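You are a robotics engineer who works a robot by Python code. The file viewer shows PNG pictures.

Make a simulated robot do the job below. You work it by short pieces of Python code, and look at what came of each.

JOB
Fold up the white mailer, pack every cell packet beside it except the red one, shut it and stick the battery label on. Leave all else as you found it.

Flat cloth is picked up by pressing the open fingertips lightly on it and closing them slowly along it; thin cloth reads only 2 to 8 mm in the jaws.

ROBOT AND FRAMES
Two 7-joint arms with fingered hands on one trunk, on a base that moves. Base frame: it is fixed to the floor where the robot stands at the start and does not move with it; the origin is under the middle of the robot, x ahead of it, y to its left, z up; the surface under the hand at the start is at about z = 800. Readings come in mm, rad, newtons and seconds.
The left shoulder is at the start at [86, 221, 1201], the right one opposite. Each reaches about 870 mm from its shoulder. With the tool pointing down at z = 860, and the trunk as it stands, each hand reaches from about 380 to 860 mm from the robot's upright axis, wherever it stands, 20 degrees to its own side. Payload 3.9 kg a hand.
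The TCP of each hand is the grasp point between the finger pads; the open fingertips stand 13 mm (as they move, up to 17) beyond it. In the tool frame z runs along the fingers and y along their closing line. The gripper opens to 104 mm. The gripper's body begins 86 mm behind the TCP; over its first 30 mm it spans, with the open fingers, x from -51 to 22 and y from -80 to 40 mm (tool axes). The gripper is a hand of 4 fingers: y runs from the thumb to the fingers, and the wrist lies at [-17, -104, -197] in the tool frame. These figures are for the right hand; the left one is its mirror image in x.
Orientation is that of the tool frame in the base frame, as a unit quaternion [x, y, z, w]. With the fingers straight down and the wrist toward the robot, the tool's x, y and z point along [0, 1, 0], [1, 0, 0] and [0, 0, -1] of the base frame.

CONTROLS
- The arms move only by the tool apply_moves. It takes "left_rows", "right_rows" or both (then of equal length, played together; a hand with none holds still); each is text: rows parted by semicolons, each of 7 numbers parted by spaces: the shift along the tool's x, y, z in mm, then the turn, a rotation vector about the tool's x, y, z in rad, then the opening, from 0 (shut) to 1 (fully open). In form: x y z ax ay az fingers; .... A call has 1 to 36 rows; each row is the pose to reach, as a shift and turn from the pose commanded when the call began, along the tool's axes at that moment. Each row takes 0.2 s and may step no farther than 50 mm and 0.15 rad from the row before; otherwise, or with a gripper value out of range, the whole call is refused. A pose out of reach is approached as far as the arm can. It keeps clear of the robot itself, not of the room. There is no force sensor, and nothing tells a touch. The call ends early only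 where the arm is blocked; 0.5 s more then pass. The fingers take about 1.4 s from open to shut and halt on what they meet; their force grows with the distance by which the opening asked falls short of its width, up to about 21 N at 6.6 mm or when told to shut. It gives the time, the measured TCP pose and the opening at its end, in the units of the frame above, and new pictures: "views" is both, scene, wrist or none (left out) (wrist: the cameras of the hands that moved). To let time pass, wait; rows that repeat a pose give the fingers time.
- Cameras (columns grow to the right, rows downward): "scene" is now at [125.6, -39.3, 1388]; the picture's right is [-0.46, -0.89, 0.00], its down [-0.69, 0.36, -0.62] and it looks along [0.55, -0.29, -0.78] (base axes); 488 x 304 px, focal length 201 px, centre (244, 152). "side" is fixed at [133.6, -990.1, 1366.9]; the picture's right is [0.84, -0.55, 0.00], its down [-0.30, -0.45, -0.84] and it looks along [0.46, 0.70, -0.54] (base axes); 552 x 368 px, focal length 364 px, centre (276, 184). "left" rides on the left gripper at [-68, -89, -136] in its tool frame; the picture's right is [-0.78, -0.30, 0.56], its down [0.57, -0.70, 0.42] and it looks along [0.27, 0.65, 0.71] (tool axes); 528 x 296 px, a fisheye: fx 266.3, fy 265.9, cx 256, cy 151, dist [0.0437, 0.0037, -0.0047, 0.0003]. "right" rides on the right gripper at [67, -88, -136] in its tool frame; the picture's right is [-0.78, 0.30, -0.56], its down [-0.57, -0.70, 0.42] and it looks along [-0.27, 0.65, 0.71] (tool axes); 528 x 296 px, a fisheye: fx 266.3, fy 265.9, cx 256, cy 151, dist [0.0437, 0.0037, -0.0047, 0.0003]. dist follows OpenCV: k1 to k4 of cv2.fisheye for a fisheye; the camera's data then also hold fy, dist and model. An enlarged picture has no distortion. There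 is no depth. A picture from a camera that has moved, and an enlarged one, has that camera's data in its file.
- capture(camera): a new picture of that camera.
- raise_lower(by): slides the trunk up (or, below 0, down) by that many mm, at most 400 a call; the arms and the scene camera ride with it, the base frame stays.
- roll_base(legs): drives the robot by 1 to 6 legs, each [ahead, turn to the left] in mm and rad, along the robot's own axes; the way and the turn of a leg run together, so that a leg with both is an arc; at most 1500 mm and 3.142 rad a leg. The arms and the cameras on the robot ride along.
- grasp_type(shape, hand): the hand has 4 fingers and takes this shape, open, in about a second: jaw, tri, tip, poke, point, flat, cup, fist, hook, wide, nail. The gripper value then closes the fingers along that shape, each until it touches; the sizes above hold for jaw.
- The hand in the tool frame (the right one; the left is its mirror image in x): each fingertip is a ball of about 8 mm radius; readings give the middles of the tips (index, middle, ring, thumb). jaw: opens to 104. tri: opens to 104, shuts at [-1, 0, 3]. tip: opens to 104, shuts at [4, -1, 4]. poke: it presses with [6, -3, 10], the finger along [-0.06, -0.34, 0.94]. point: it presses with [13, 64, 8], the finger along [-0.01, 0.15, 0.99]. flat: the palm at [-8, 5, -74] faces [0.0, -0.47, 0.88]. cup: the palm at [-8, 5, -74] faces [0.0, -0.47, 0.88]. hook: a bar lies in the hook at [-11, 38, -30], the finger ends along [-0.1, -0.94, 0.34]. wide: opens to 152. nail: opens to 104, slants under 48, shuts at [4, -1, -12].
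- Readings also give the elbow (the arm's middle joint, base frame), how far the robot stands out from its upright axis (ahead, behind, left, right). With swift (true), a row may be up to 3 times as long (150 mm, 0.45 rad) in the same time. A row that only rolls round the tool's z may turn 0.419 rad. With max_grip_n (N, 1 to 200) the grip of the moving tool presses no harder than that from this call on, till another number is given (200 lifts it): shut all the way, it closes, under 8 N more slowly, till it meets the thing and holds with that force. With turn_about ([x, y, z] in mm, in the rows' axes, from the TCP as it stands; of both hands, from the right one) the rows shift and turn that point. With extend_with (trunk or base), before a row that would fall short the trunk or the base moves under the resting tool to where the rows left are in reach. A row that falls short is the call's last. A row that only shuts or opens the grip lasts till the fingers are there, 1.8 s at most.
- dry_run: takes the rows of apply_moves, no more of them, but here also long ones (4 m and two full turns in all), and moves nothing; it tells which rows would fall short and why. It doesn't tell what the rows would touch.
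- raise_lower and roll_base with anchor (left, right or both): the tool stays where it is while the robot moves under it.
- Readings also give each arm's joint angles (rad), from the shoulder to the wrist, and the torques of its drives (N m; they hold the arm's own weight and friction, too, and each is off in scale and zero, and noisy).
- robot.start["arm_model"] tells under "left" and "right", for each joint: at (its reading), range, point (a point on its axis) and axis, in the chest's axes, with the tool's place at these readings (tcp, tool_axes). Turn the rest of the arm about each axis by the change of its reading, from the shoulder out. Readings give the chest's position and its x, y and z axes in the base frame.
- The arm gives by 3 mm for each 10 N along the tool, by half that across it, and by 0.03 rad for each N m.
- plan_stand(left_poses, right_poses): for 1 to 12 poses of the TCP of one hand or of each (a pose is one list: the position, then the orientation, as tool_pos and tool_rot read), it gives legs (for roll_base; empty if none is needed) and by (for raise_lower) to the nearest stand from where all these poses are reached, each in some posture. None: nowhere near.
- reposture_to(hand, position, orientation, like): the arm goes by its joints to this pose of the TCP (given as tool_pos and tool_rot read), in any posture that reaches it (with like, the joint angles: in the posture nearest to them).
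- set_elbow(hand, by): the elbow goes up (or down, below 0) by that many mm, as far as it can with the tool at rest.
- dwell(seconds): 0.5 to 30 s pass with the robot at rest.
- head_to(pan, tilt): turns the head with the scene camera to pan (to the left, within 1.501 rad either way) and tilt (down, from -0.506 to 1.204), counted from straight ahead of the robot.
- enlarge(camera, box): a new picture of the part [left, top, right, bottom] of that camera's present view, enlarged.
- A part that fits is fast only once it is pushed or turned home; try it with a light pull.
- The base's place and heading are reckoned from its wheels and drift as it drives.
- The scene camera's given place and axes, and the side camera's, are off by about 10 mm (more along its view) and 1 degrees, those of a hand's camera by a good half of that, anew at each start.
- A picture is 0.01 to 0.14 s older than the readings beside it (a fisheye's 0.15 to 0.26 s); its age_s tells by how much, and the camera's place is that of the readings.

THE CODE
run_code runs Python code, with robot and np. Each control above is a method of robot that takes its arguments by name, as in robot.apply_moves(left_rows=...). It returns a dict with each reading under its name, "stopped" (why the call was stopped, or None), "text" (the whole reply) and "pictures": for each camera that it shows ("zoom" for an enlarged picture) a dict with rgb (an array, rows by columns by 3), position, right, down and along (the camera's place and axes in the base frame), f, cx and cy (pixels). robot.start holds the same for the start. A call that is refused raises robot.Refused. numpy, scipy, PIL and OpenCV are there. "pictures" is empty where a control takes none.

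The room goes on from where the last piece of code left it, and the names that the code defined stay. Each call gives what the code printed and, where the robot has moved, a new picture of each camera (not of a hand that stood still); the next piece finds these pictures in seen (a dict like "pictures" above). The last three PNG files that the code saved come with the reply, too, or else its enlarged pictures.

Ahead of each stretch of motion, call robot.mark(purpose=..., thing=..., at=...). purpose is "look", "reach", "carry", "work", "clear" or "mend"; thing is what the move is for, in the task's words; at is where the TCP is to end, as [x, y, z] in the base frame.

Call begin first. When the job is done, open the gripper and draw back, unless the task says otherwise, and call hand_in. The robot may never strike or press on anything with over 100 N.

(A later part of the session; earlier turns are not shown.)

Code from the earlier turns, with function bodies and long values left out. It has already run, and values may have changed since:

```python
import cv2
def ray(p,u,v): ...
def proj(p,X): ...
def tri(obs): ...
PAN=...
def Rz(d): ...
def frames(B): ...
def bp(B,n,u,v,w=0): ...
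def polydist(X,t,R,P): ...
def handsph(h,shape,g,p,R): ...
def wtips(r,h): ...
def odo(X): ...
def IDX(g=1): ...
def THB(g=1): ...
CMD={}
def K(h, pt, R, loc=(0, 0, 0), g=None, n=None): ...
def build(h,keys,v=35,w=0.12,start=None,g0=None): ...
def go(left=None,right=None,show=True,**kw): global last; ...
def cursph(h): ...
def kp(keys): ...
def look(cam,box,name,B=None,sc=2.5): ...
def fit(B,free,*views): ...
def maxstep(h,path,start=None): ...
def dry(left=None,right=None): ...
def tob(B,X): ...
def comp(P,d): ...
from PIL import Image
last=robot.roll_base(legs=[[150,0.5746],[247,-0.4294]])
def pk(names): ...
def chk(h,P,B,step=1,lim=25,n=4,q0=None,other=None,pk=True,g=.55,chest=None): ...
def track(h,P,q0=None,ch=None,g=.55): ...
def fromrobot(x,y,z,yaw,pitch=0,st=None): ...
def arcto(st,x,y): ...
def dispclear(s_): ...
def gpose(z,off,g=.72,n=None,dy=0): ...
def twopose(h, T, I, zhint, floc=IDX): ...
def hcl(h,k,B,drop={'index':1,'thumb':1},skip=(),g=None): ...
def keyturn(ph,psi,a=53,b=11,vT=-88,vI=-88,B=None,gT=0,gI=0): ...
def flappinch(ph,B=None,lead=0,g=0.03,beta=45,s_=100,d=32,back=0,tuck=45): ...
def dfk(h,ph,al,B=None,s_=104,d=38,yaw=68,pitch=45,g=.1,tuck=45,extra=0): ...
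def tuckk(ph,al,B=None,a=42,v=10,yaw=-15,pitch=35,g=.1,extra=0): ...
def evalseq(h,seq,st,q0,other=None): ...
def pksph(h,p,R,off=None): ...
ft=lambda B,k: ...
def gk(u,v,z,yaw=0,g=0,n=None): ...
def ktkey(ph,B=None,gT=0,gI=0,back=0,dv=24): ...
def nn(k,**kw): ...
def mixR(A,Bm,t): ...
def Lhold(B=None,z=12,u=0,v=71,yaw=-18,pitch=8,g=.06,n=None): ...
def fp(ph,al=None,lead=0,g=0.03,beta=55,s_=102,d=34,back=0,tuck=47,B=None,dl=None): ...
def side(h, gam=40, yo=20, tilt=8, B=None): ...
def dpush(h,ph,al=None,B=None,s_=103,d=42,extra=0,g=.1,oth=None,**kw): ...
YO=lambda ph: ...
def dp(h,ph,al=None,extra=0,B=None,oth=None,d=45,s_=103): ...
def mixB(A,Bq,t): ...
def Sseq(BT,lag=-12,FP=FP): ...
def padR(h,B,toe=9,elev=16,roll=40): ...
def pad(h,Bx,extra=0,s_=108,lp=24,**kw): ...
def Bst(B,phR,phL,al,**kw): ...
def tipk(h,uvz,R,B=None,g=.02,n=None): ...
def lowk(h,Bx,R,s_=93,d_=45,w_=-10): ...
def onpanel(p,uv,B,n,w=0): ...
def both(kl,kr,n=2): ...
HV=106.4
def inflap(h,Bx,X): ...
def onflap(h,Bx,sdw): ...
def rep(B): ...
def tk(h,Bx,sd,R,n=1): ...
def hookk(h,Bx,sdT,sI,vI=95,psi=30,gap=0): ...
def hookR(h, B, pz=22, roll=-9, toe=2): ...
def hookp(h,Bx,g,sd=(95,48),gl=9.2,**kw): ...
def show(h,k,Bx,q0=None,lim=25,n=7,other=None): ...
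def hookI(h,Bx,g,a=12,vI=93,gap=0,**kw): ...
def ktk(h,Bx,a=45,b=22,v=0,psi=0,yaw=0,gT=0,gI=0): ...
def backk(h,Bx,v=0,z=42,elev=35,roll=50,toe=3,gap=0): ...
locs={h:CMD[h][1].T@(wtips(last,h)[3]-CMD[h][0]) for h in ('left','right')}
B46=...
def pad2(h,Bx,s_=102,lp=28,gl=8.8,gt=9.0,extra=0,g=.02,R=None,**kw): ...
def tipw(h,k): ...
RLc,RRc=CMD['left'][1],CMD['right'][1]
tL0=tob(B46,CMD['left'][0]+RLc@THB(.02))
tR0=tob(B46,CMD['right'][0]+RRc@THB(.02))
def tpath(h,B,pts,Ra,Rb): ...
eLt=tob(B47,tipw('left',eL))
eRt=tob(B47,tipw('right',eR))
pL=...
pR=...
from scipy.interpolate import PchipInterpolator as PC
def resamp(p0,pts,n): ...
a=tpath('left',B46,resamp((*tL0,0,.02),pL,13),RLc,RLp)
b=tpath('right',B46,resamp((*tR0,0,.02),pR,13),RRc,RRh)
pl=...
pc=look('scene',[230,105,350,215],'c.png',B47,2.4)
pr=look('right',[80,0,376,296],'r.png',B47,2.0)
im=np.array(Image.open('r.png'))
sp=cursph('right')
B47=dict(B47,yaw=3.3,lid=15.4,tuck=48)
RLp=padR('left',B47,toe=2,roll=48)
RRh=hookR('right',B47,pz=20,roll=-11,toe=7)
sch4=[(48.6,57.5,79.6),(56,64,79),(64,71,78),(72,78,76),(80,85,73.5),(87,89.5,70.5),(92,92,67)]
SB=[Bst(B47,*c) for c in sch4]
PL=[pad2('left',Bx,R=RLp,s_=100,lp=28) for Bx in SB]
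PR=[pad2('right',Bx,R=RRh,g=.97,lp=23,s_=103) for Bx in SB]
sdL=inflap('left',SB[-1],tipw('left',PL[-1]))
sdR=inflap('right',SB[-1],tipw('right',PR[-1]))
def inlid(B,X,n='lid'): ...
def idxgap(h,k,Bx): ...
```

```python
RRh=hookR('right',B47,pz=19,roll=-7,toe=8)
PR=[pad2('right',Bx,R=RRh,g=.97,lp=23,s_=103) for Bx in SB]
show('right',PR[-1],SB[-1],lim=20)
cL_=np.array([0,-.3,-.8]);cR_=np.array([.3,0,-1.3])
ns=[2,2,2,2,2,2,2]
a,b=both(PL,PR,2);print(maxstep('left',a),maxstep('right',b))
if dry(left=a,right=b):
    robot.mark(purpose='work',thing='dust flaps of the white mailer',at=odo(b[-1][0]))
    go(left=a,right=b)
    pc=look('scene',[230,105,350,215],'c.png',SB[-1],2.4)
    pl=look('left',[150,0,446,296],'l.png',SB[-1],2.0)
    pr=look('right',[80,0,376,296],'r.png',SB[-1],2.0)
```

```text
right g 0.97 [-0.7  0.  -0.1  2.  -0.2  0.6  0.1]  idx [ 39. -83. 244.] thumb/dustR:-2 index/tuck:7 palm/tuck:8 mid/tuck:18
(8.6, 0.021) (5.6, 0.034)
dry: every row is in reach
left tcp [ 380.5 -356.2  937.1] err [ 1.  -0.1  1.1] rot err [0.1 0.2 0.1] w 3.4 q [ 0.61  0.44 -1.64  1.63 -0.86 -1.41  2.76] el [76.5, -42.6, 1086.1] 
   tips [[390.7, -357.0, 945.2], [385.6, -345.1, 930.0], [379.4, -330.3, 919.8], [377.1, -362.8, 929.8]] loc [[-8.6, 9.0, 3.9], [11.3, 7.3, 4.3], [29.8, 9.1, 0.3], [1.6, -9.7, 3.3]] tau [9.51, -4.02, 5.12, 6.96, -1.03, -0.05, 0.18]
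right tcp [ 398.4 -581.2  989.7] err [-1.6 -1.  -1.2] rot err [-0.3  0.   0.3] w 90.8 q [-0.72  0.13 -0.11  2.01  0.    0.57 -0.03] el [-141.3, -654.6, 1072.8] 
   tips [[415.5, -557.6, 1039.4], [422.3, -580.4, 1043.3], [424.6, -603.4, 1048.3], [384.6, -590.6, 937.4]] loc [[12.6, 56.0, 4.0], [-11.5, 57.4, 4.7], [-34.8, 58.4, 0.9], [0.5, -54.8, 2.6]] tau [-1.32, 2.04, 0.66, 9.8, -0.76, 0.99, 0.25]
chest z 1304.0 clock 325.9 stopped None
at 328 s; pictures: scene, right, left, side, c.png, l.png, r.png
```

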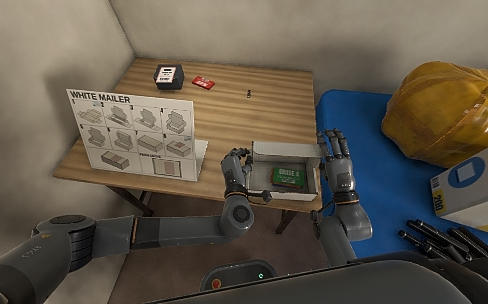

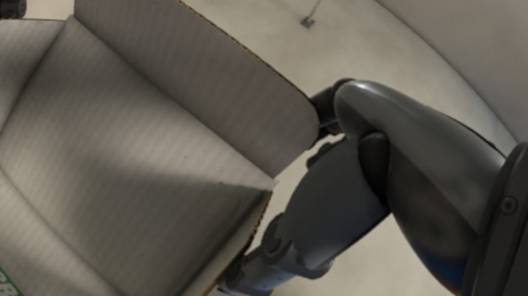

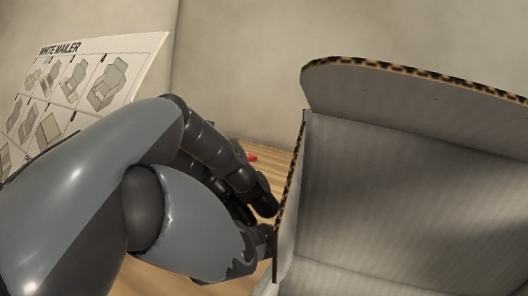

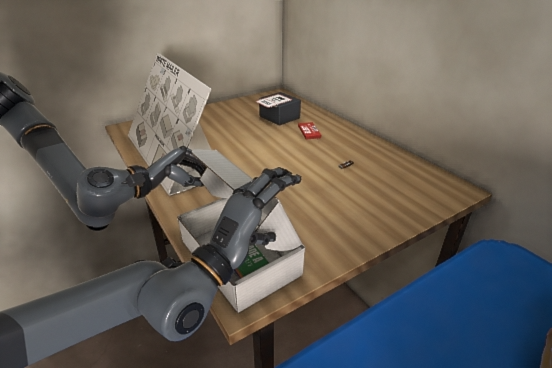

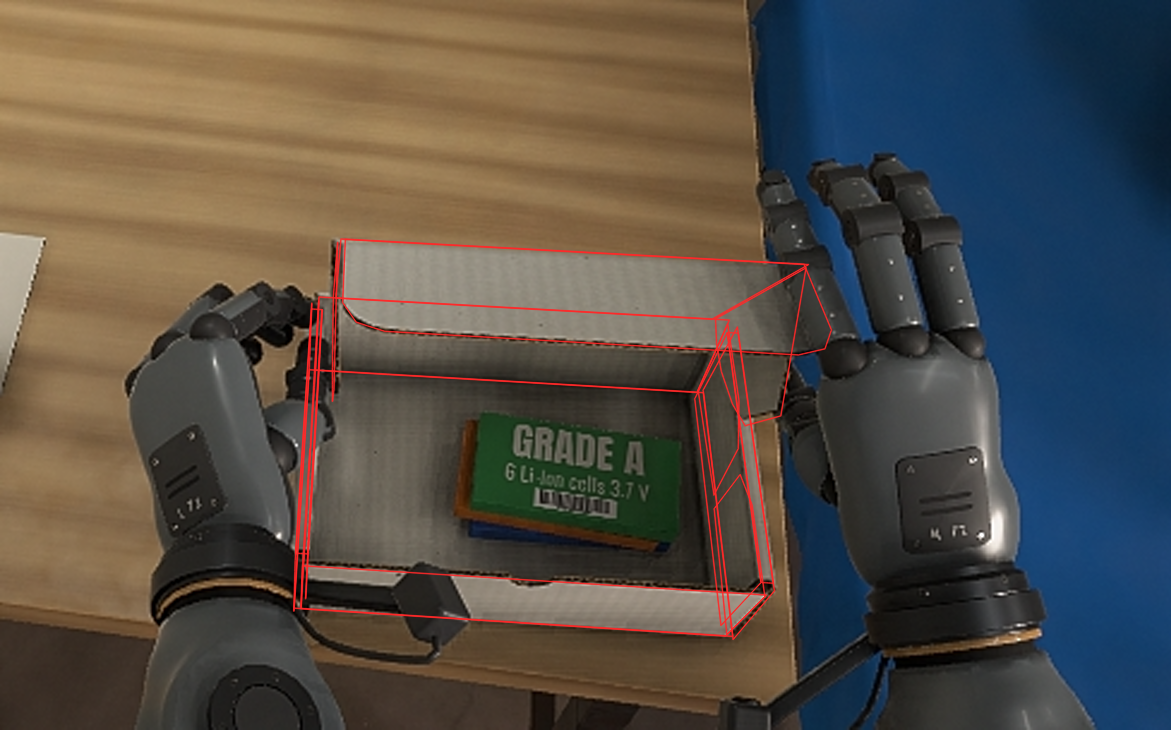

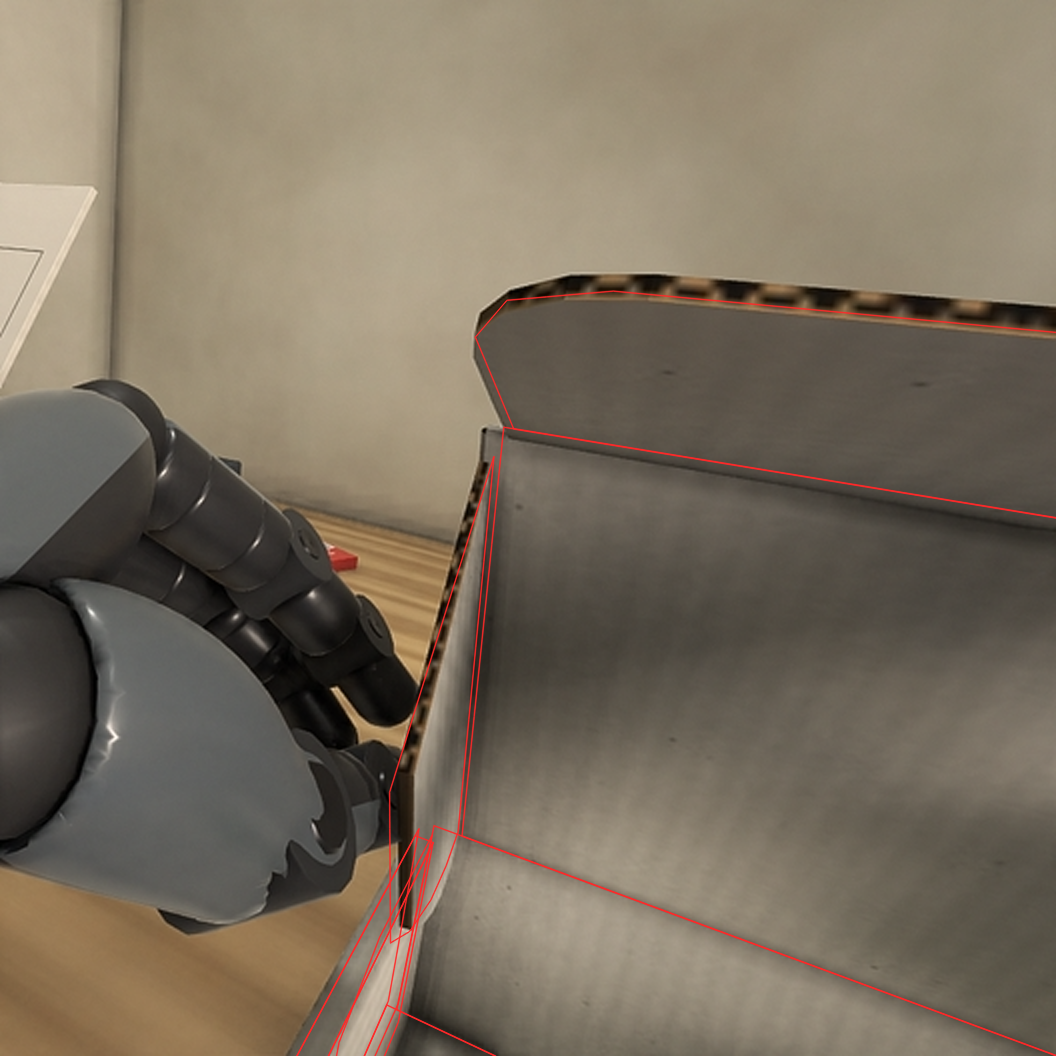

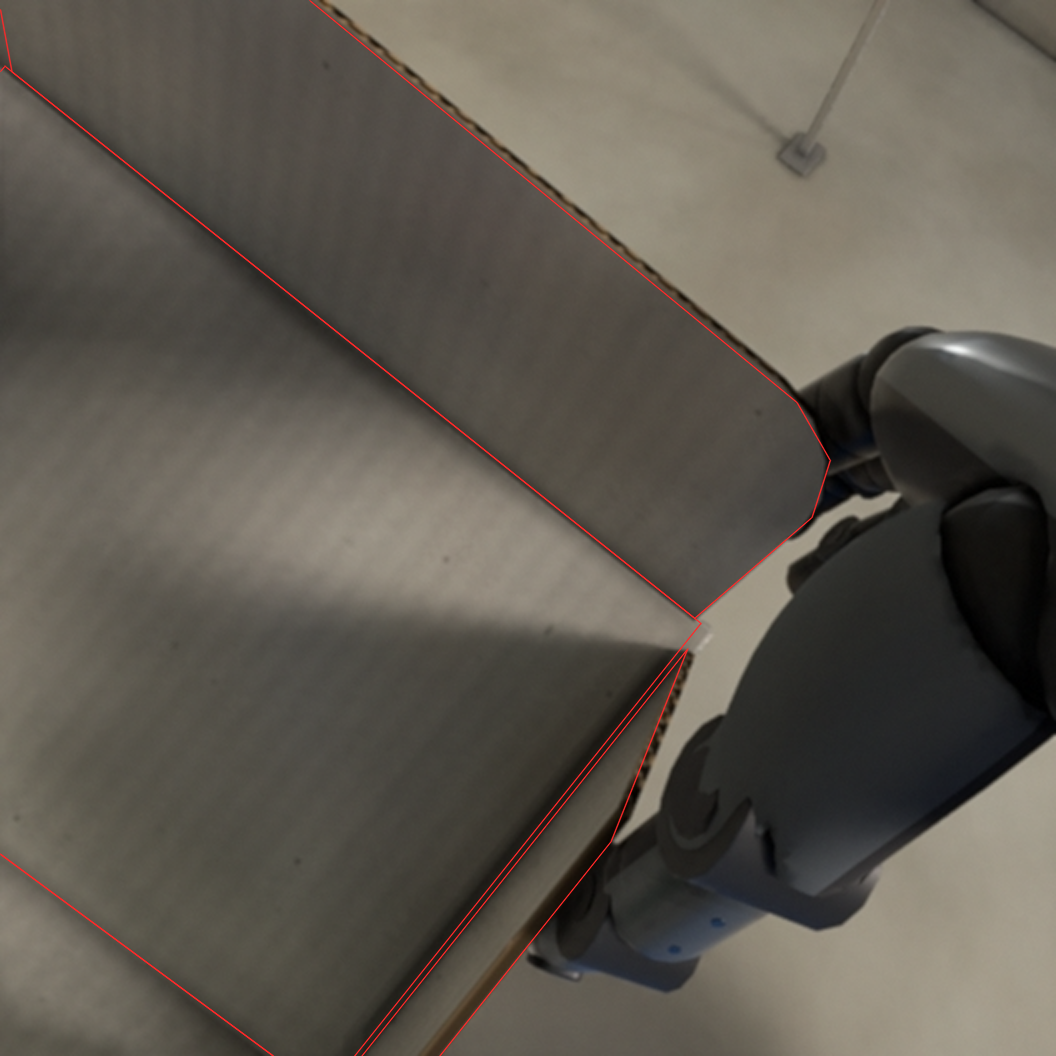

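```python
B48=Bst(B47,92,93.5,67.3);rep(B48)
sdL=inflap('left',B48,wtips(last,'left')[3]);locs['left']=CMD['left'][1].T@(wtips(last,'left')[3]-CMD['left'][0])
def hookg(Bx,sd,R,gap=-.8):
    for g in np.arange(.97,.2,-.005):
        k=K('right',onflap('right',Bx,(*sd,-9)),R,THB(g),g=g,n=1)
        if idxgap('right',k,Bx)[0]<gap:break
    return k
st=[(65.5,(92,46),.89),(63.5,(93,46),.81),(61.5,(94,46),.73),(59,(95,46.5),None),(56,(97,47),None),(53,(100,47.5),None),(50,(103,48),None),(47,(107,48),None),(44,(111,47),None),(41.5,(114,45),None),(39.5,(116,43.5),None)]
SB=[Bst(B47,92,93.5,al) for al,_,_ in st];kr=[]
for (al,sd,g),Bx in zip(st,SB):
    k=hookg(Bx,sd,RRh) if g is None else K('right',onflap('right',Bx,(*sd,-9)),RRh,THB(g),g=g,n=1);kr.append(k)
    print(al,inlid(Bx,k['p']+k['R']@IDX(k['g'])).round(),end=' ');show('right',k,Bx,lim=8)
cR_=np.array([.8,.6,0])
a=build('left',[tk('left',Bx,sdL,CMD['left'][1]) for Bx in SB]);b=comp(kp(kr),cR_);print(maxstep('left',a),maxstep('right',b))
chk('left',a,SB,pk=False,lim=15,step=20)
if dry(left=a,right=b):
    robot.mark(purpose='work',thing='lid of the white mailer',at=odo(b[-1][0]))
    go(left=a[:7],right=b[:7])
    pc=look('scene',[230,105,350,215],'c.png',SB[6],2.4)
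    pl=look('left',[150,0,446,296],'l.png',SB[6],2.0)
    ps=look('side',[160,130,330,320],'s.png',SB[6],2.0)
```

```text
left tip [ 10.6 114.1 129.8] in flap [ 80.3  42.7 -10.3] idx [ 89.1  23.7 -14.1] thumb/dustL:-2 index/dustL:5
right tip [   5.  -113.8  137.4] in flap [89.5 45.2 -9. ] idx [170.9 -23.1  24.6] thumb/dustR:-0 index/tuck:5 palm/tuck:9
65.5 [169. -84. -25.] right g 0.89 [-0.7  0.1 -0.1  2.   0.   0.6 -0. ]  idx [ 34. -84. 236.] thumb/dustR:-2 index/tuck:6 palm/tuck:8
63.5 [161. -86. -22.] right g 0.81 [-0.7  0.1 -0.1  2.   0.   0.6 -0. ]  idx [ 29. -86. 227.] thumb/dustR:-2 index/tuck:5 palm/tuck:7
61.5 [154. -88. -18.] right g 0.73 [-0.7  0.1 -0.1  2.   0.   0.6 -0.1]  idx [ 24. -88. 217.] thumb/dustR:-1 index/tuck:3 palm/tuck:6
59 [144. -91. -10.] right g 0.59 [-0.7  0.1 -0.1  2.   0.   0.7 -0.1]  idx [ 16. -91. 201.] thumb/dustR:-1 index/tuck:-1 index/lid:-1 mid/lid:5 palm/tuck:5 mid/tuck:6 mid/dustR:6
56 [141. -91. -10.] right g 0.57 [-0.8  0.1 -0.1  1.9  0.   0.7 -0.1]  idx [ 11. -91. 196.] thumb/dustR:-1 index/lid:-1 index/tuck:-1 palm/tuck:4 mid/lid:5 mid/tuck:6 mid/dustR:6
53 [140. -92. -10.] right g 0.55 [-0.8  0.1 -0.1  1.9  0.   0.7 -0.1]  idx [  5. -92. 190.] thumb/dustR:-1 index/tuck:-1 index/lid:-1 palm/tuck:5 mid/lid:6 mid/dustR:6 mid/tuck:7
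50 [139. -92. -10.] right g 0.52 [-0.8  0.1 -0.1  1.9  0.   0.7 -0.1]  idx [ -0. -92. 185.] thumb/dustR:-1 index/lid:-1 index/tuck:-1 mid/lid:5 mid/dustR:6 palm/tuck:6 mid/tuck:7
47 [138. -93.  -9.] right g 0.50 [-0.8  0.1 -0.1  1.9  0.   0.7 -0.1]  idx [ -6. -93. 180.] thumb/dustR:-1 index/lid:-1 index/tuck:-1 mid/dustR:5 mid/lid:6 index/dustR:7 mid/tuck:7
44 [138. -94.  -8.] right g 0.46 [-0.8  0.1 -0.2  1.9  0.   0.8 -0.1]  idx [-12. -94. 174.] thumb/dustR:-1 index/lid:-1 index/tuck:-1 mid/dustR:5 index/dustR:6 mid/lid:6 mid/tuck:8
41.5 [137. -95.  -8.] right g 0.43 [-0.8  0.1 -0.2  1.9  0.   0.8 -0.1]  idx [-15. -95. 169.] thumb/dustR:-1 index/lid:-1 index/tuck:-0 index/dustR:5 mid/dustR:5 mid/lid:6
39.5 [136. -95.  -8.] right g 0.40 [-0.8  0.1 -0.2  1.9  0.   0.8 -0.1]  idx [-18. -95. 165.] thumb/dustR:-1 index/lid:-1 index/tuck:0 index/dustR:4 mid/dustR:5 mid/lid:6
(4.8, 0.0) (11.3, 0.0)
0 [ 12. 121. 134.] [ 0.5  0.4 -1.5  1.6 -1.  -1.3  2.7]  thumb/dustL:-2 index/dustL:6
10 [ -5. 121.  96.] [ 0.1  0.3 -1.2  1.5 -1.4 -1.   2.7]  thumb/dustL:-3 index/dustL:6 thumb/brL:8 thumb/inL:8
dry: every row is in reach
left tcp [ 365.2 -357.6  913.1] err [-0.6 -0.7  0.8] rot err [0.1 0.2 0.3] w 1.9 q [ 0.58  0.42 -1.67  1.58 -0.91 -1.42  2.81] el [66.3, -44.8, 1074.8] 
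   tips [[375.4, -358.4, 921.2], [370.2, -346.4, 906.0], [363.9, -331.7, 895.8], [362.1, -364.8, 906.8]] loc [[-8.6, 9.0, 3.9], [11.3, 7.3, 4.3], [29.8, 9.1, 0.3], [0.4, -9.6, 3.2]] tau [8.74, -3.41, 4.79, 7.21, -0.94, -0.12, 0.17]
right tcp [ 367.4 -585.9  953.7] err [-0.3 -0.6 -0.4] rot err [-0.2  0.1  0.1] w 51.2 q [-0.78  0.2  -0.18  1.94  0.14  0.71 -0.15] el [-149.4, -671.1, 1083.1] 
   tips [[379.4, -568.8, 982.9], [384.3, -589.9, 986.1], [386.3, -610.9, 990.0], [360.5, -593.2, 920.1]] loc [[10.2, 34.1, 4.8], [-11.7, 34.6, 4.3], [-32.9, 34.9, 1.0], [-1.4, -34.9, 3.3]] tau [-1.79, 2.7, 1.15, 8.57, -0.83, 0.91, 0.16]
chest z 1304.2 clock 331.5 stopped None
at 332 s; pictures: scene, right, left, side, c.png, l.png, s.png
```

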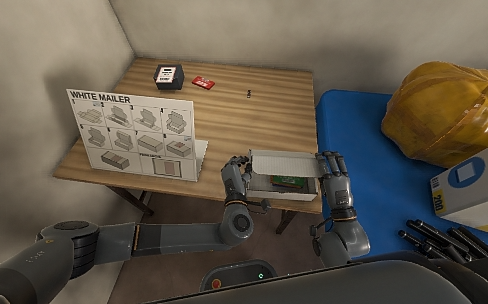

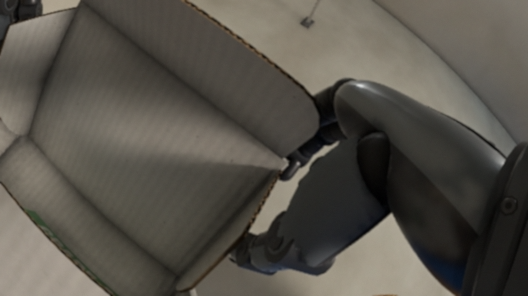

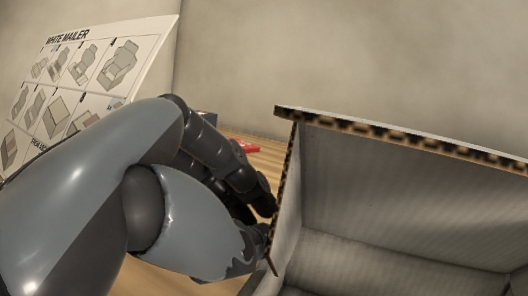

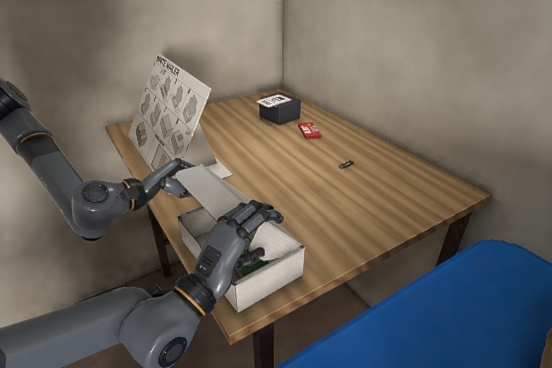

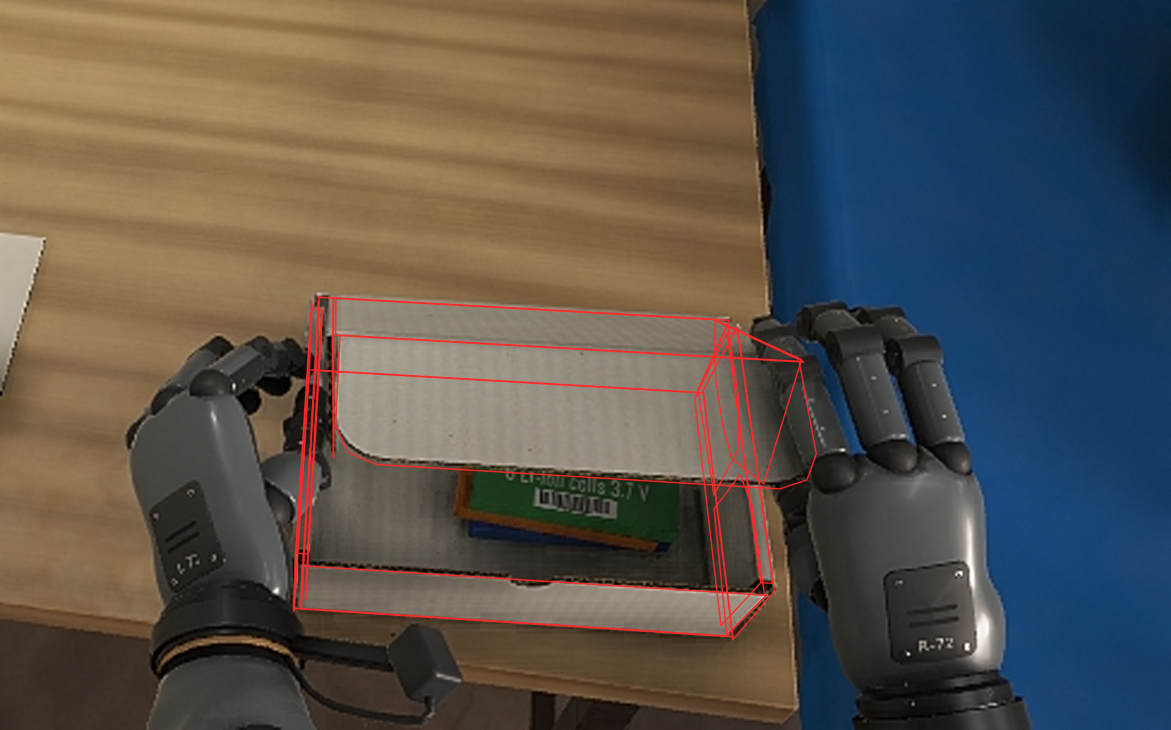

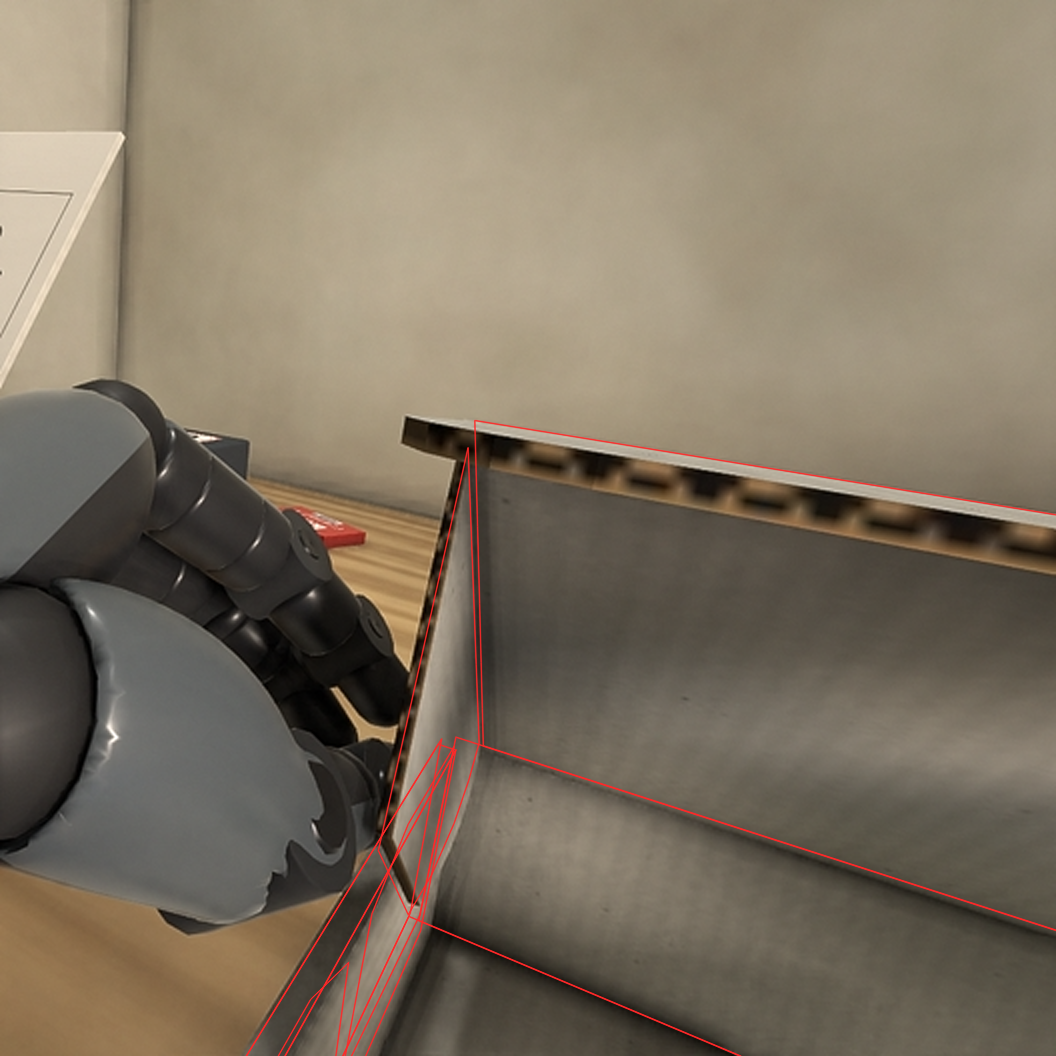

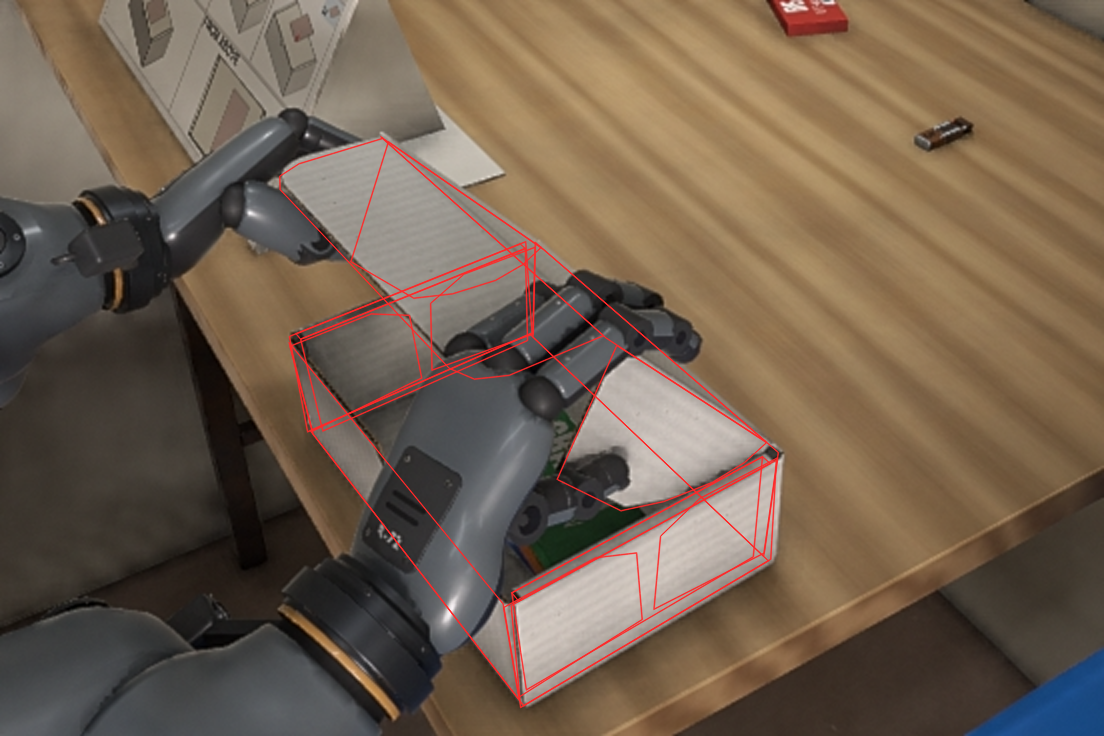

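```python
vv=Rz(B47['yaw'])@[0,1.,0];uu=Rz(B47['yaw'])@[1.,0,0]
a2=list(a[7:]);b2=list(b[7:]);SB2=list(SB[7:])
for al,dv,ro in ((37,1.5,-8.5),(35,3.5,-10),(34.5,6,-11.5)):
    Bx=Bst(B47,90,90,al);R=hookR('right',B47,pz=19,roll=ro,toe=8);g=.40
    mk_=lambda gp:K('right',bp(Bx,'lid',146.5+137,-94,-9.4-gp),R,IDX(g),g=g,n=1)
    gp=6.
    while idxgap('right',mk_(gp),Bx)[0]>-.8: gp-=.2
    k=mk_(gp);b2.append((k['p']+cR_,R,g));SB2.append(Bx)
    a2.append((a[-1][0]+vv*dv+[0,0,-2],a[-1][1],.02));print(al,round(gp,1),inflap('right',Bx,tipw('right',k)).round(),end=' ');show('right',k,Bx,lim=10)
print(maxstep('left',a2),maxstep('right',b2))
go(left=a2,right=b2)
pc=look('scene',[230,105,350,215],'c.png',SB2[-1],2.4)
pl=look('left',[150,0,446,296],'l.png',SB2[-1],2.0)
ps=look('side',[160,150,330,320],'s.png',SB2[-1],2.0)
```

```text
37 -0.8 [119.  43.  -8.] right g 0.40 [-0.8  0.2 -0.2  1.9  0.1  0.8 -0.2]  idx [-23. -94. 162.] thumb/dustR:-3 index/lid:-1 index/tuck:1 mid/dustR:5 index/dustR:6 mid/lid:6 mid/tuck:9
35 -0.8 [121.  43.  -9.] right g 0.40 [-0.8  0.2 -0.2  1.9  0.1  0.8 -0.2]  idx [-26. -94. 158.] thumb/dustR:-1 index/lid:-1 index/tuck:1 index/dustR:6 mid/dustR:6 mid/lid:6 mid/tuck:9
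34.5 -0.8 [122.  43. -10.] right g 0.40 [-0.8  0.2 -0.2  1.9  0.1  0.8 -0.2]  idx [-27. -94. 157.] index/lid:-1 thumb/dustR:0 index/tuck:1 index/dustR:6 mid/dustR:6 mid/lid:7 mid/tuck:10
(4.8, 0.0) (6.7, 0.026)
left tcp [ 359.6 -352.5  894.2] err [-1.1 -1.3 -0.1] rot err [0.1 0.2 0. ] w 3.0 q [ 0.56  0.42 -1.68  1.53 -0.94 -1.4   2.86] el [62.9, -47.7, 1072.6] 
   tips [[369.7, -353.4, 902.3], [364.6, -341.4, 887.1], [358.4, -326.6, 876.9], [355.9, -359.6, 888.9]] loc [[-8.6, 9.0, 3.9], [11.3, 7.3, 4.3], [29.8, 9.1, 0.3], [-0.1, -9.3, 2.2]] tau [9.34, -4.07, 4.64, 7.05, -1.05, -0.24, 0.23]
right tcp [ 341.9 -589.4  931.6] err [-2.2 -0.8 -1.9] rot err [ 0.3 -0.2 -0.1] w 44.2 q [-0.81  0.23 -0.19  1.88  0.11  0.81 -0.18] el [-156.2, -683.0, 1091.5] 
   tips [[351.6, -571.4, 957.0], [356.3, -591.5, 959.4], [358.8, -613.0, 961.6], [335.7, -596.3, 900.2]] loc [[10.0, 30.8, 4.2], [-10.8, 29.2, 4.0], [-32.2, 26.5, 1.7], [0.8, -32.6, 3.1]] tau [-2.87, 2.9, 0.73, 7.75, -0.84, 0.95, 0.2]
chest z 1304.2 clock 333.6 stopped None
at 334 s; pictures: scene, right, left, side, c.png, l.png, s.png
```

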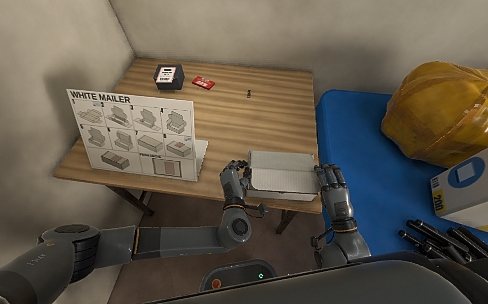

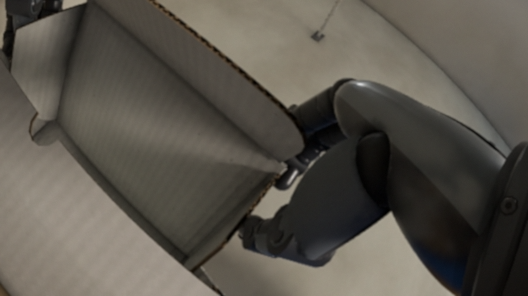

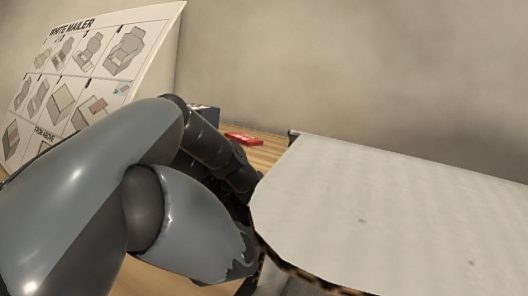

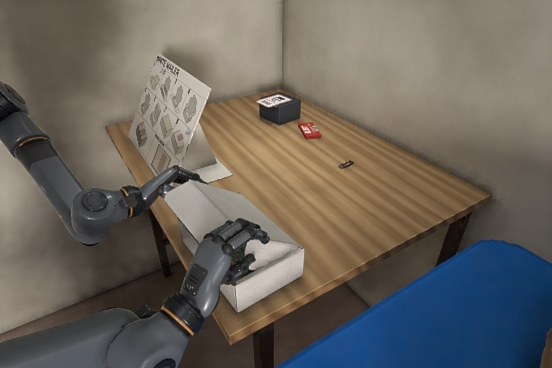

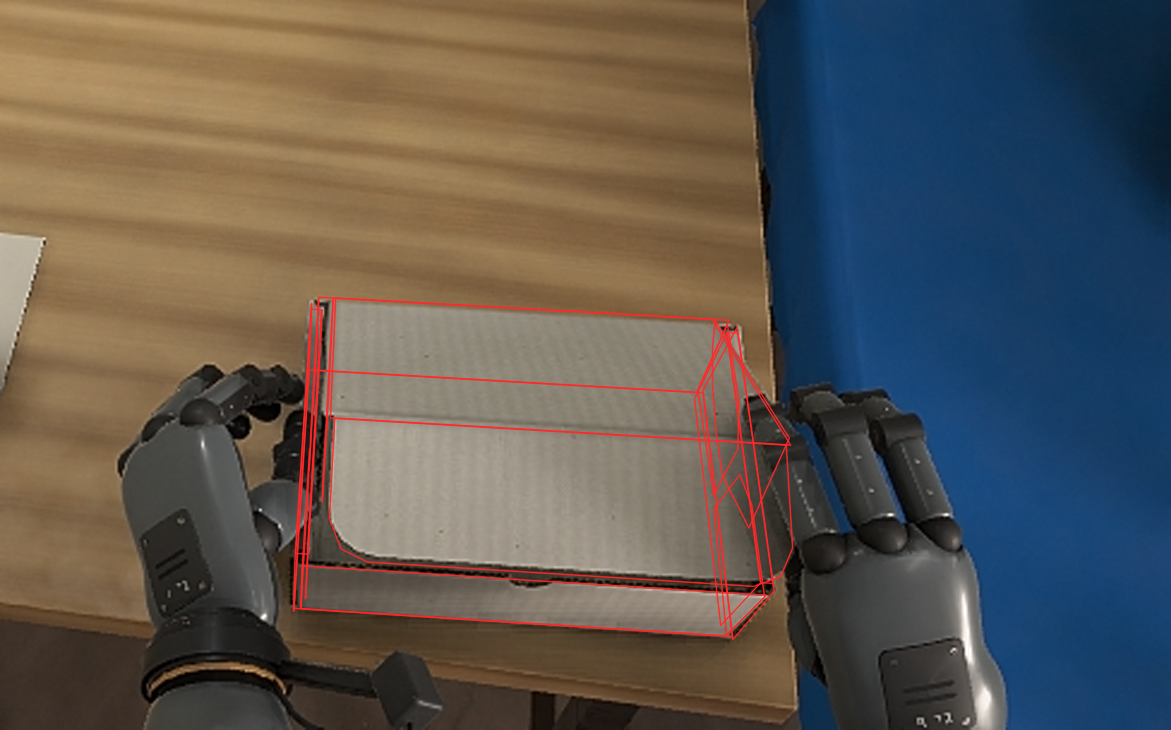

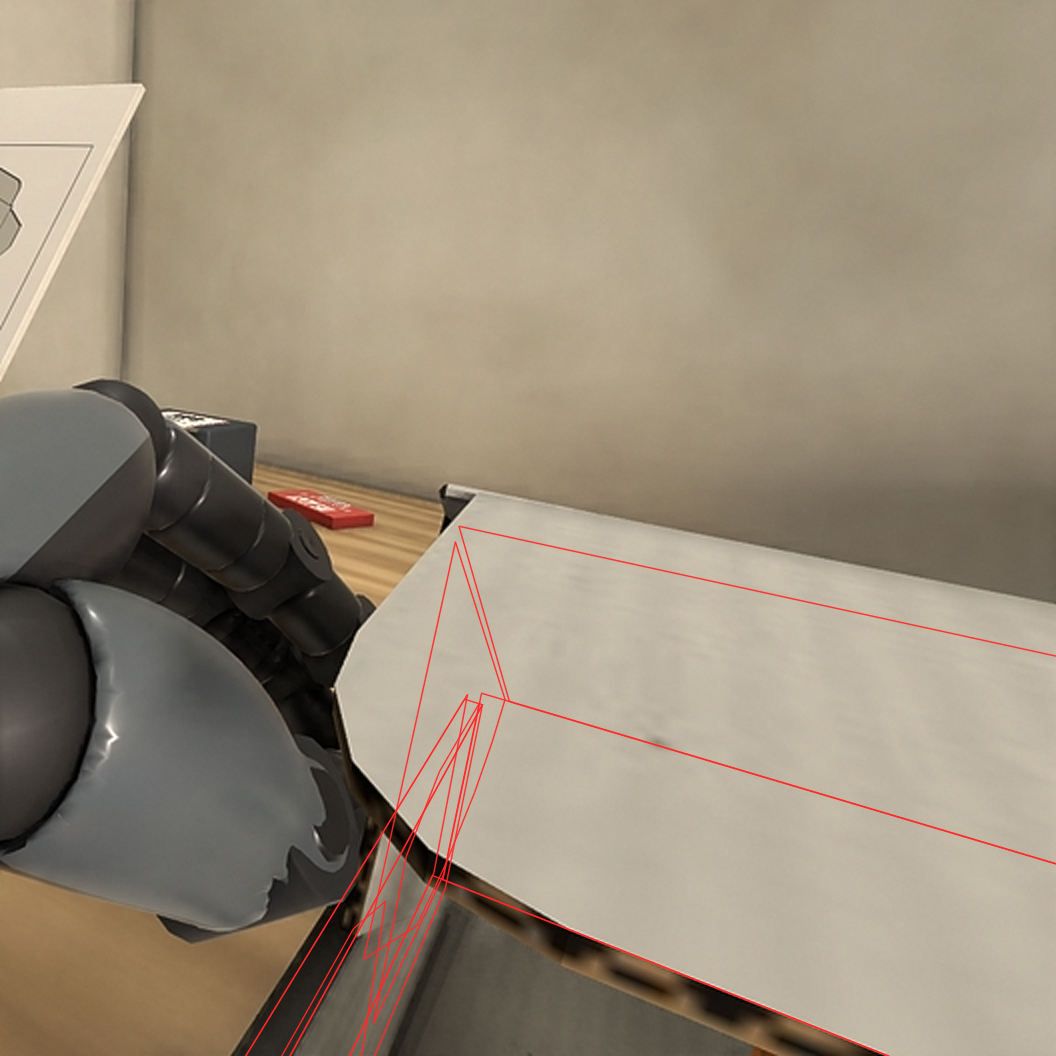

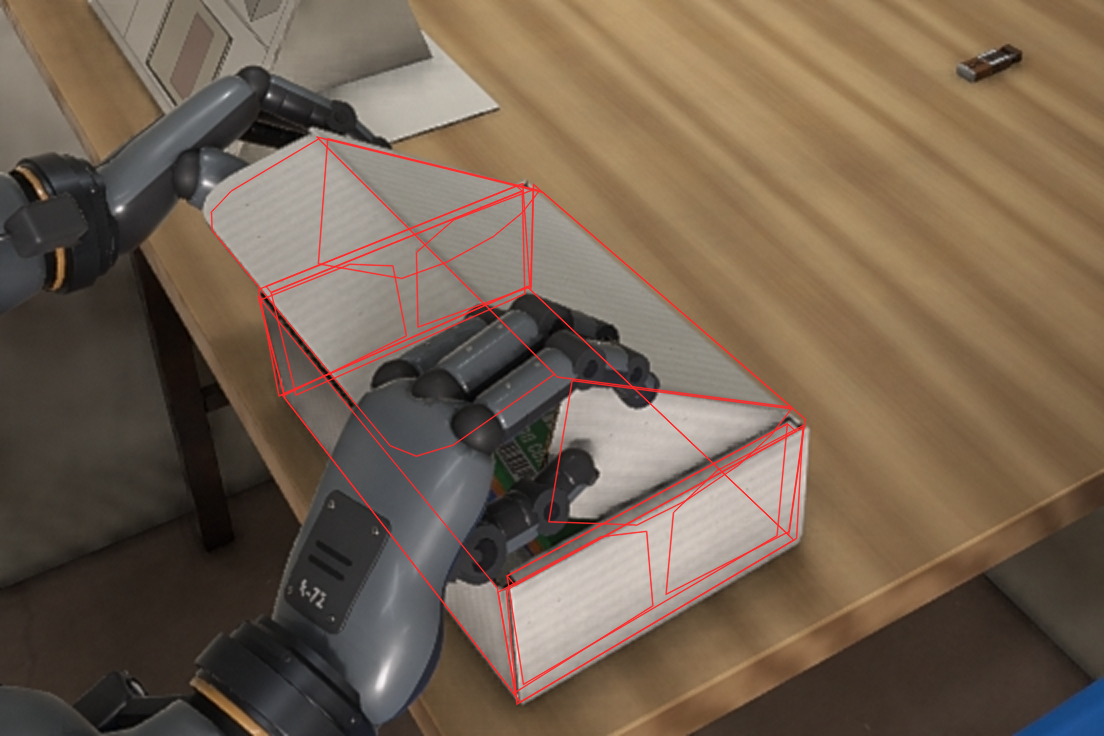

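```python
pr=look('right',[0,0,330,296],'r.png',SB2[-1],2.0)
B49=fit(dict(SB2[-1],dustL=88.5,dustR=89),['x','y','yaw','back','lid','tuck'],(pl,{'lidLi':(476,494),'dustL':(355,935),'tuckL':(352,758)}),(pc,{'lidL':(326,416),'frontR':(779,591),'baseFR':(738,636),'notchL':(511,578),'notchR':(555,580),'backR':(735,325),'backL':(311,301)}))
print(180-B49['back']-B49['lid'])
pc=look('scene',[245,140,335,210],'c.png',B49,2.4)
```

```text
{'x': 373.4, 'y': -476.7, 'yaw': 3.6, 'back': 87.3, 'lid': 55.5, 'tuck': 46.6} rms px 3.4 [('frontR', [-10.0, 1.0]), ('baseFR', [-8.0, 0.0])]
37.2
at 334 s; pictures: r.png, c.png
```

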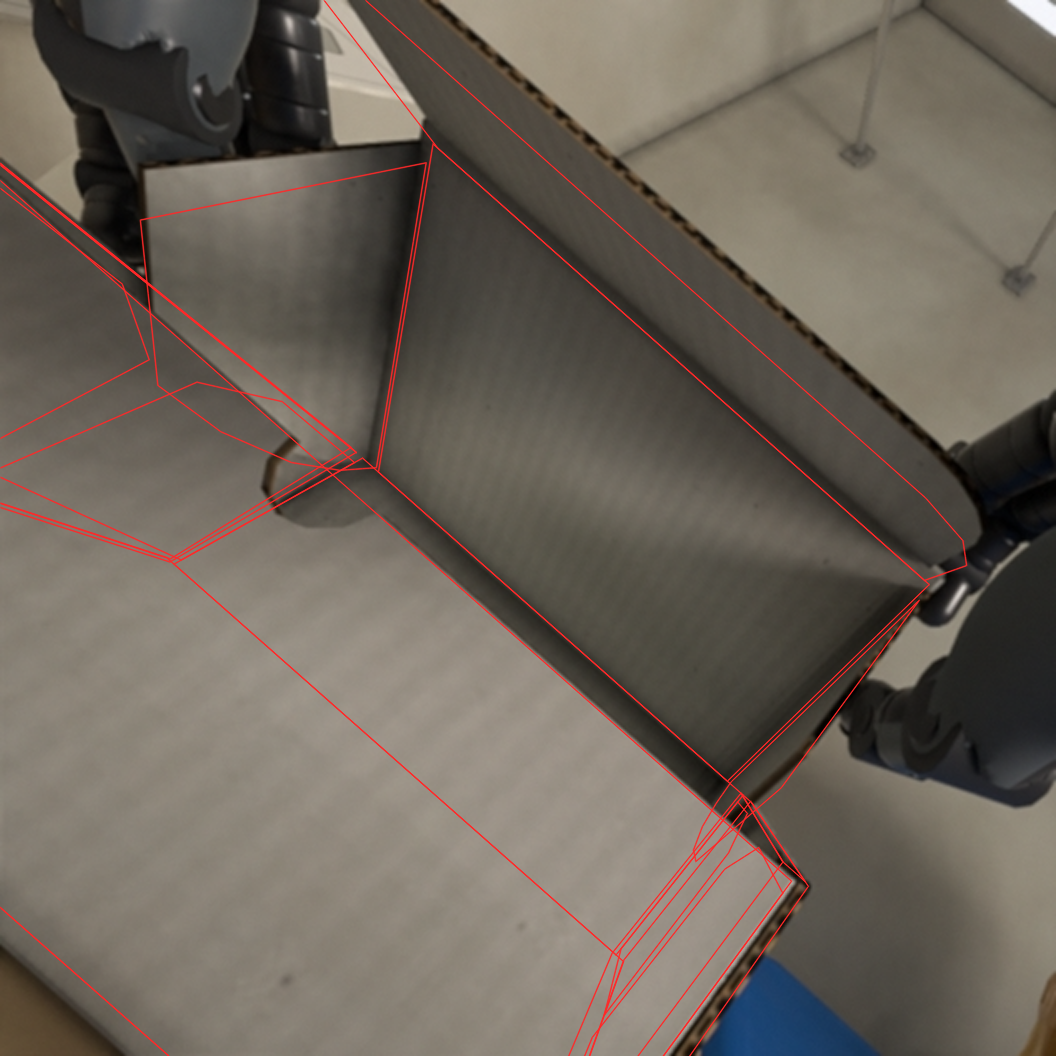

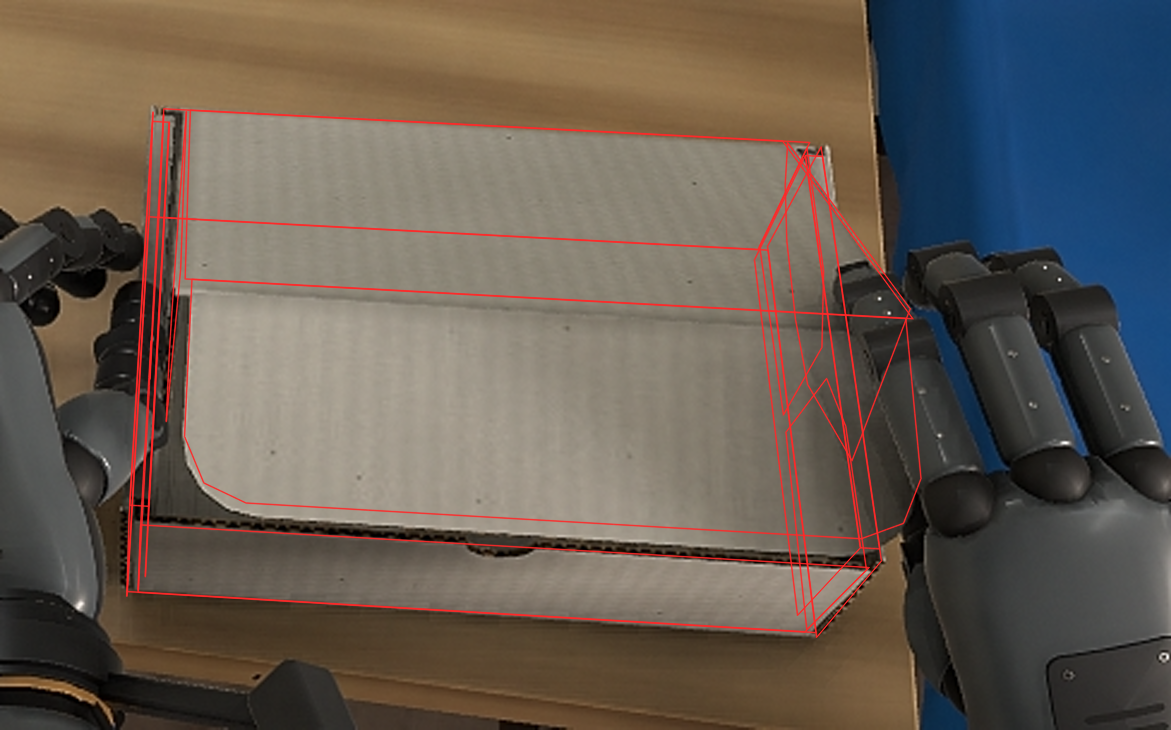

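```python
def T_(*o):
    X,e=tri([(p,uv[0]/p['sc'],uv[1]/p['sc']) for p,uv in o]);return tob(B49,X).round(1),e
print('lid corner L',T_((pc,(176,293)),(pl,(445,487)),(pr,(425,120))))
print('tuck root L',T_((pc,(191,295)),(pl,(476,494))))
print('flap corner L',T_((pl,(355,935)),(pr,(143,168))))
print('notch L',T_((pc,(467,543)),(pr,(298,441))),'notch R',T_((pc,(535,546)),(pr,(379,511))))
print('front R',T_((pc,(882,561)),(pr,(808,886))))
print('tuck tip L',T_((pc,(247,517)),(pl,(428,860))))
print('model',tob(B49,bp(B49,'lid',294,107)).round(1),tob(B49,bp(B49,'tuck',359,85)).round(1),tob(B49,bp(B49,'dustL',260,HV+65)).round(1),tob(B49,bp(B49,'front',-145.5,0)).round(1),tob(B49,bp(B49,'lid',146.5,0)).round(1))
print('R index',tob(B49,wtips(last,'right')[0]).round(1),inlid(B49,wtips(last,'right')[0]).round(1))
```

```text
lid corner L (array([-43. , 107.8, 160.2]), [0.4, 1.8, 2.1])
tuck root L (array([-43.9, 102.6, 161.9]), [0.5, 0.5])
flap corner L (array([-56.4, 107.2,  92.8]), [1.6, 1.6])
notch L (array([-79.3,  11.8,  72.2]), [0.5, 0.5]) notch R (array([-79.4,  -9.1,  72.6]), [1.0, 1.0])
front R (array([ -77. , -118.6,   72.6]), [0.1, 0.1])
tuck tip L (array([-109.2,   86.5,  154.8]), [1.8, 1.8])
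model [-38.8 107.  161.8] [-103.    85.   151.2] [-51.  108.1  89.5] [-79.    0.   71.6] [78.7  0.  72.6]
R index [-27.7 -93.1 157. ] [135.7 -93.1  -2.9]
at 334 s; pictures: none, as the robot has not moved
```

```python
def onv_(p,uv,v):
    o,d=ray(p,uv[0]/p['sc'],uv[1]/p['sc']);o=tob(B49,o);d=d@Rz(B49['yaw']);return (o+d*(v-o[1])/d[1]).round(1)
print(onv_(pr,(937,571),-107),onv_(pr,(425,120),107.8),onv_(pl,(445,487),107.8),onv_(pr,(977,510),-99),onv_(pr,(727,780),-106.4),onv_(pr,(372,470),106))
B49=dict(B49,back=89.5,lid=54,tuck=44)
print(tob(B49,bp(B49,'lid',294,107)).round(1),tob(B49,bp(B49,'tuck',359,85)).round(1),tob(B49,bp(B49,'dustL',260,HV+65)).round(1),inlid(B49,wtips(last,'right')[0]).round(1))
pr=look('right',[220,110,330,220],'r.png',B49,2.0)
im=np.array(Image.open('r.png'))
for X in wtips(last,'right'):
    u_=proj(pr,X)[0]*2;rr=8/((X-np.array(pr['position']))@np.array(pr['along']))*pr['f']*2;cv2.circle(im,tuple(int(x) for x in u_),int(rr),(0,255,0),1)
Image.fromarray(im).save('r.png')
ps=look('side',[205,200,285,280],'s.png',B49,2.0)
```

```text
[ -23.1 -107.   170.3] [-44.6 107.8 158.1] [-39.4 107.8 161.3] [-68.3 -99.  170.7] [  91.8 -106.4   72.4] [ 81.1 106.   71.4]
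[-42.6 107.  160.4] [-107.1   85.   151.9] [-54.  108.1  88. ] [133.4 -93.1  -6.2]
at 334 s; pictures: r.png, s.png
```

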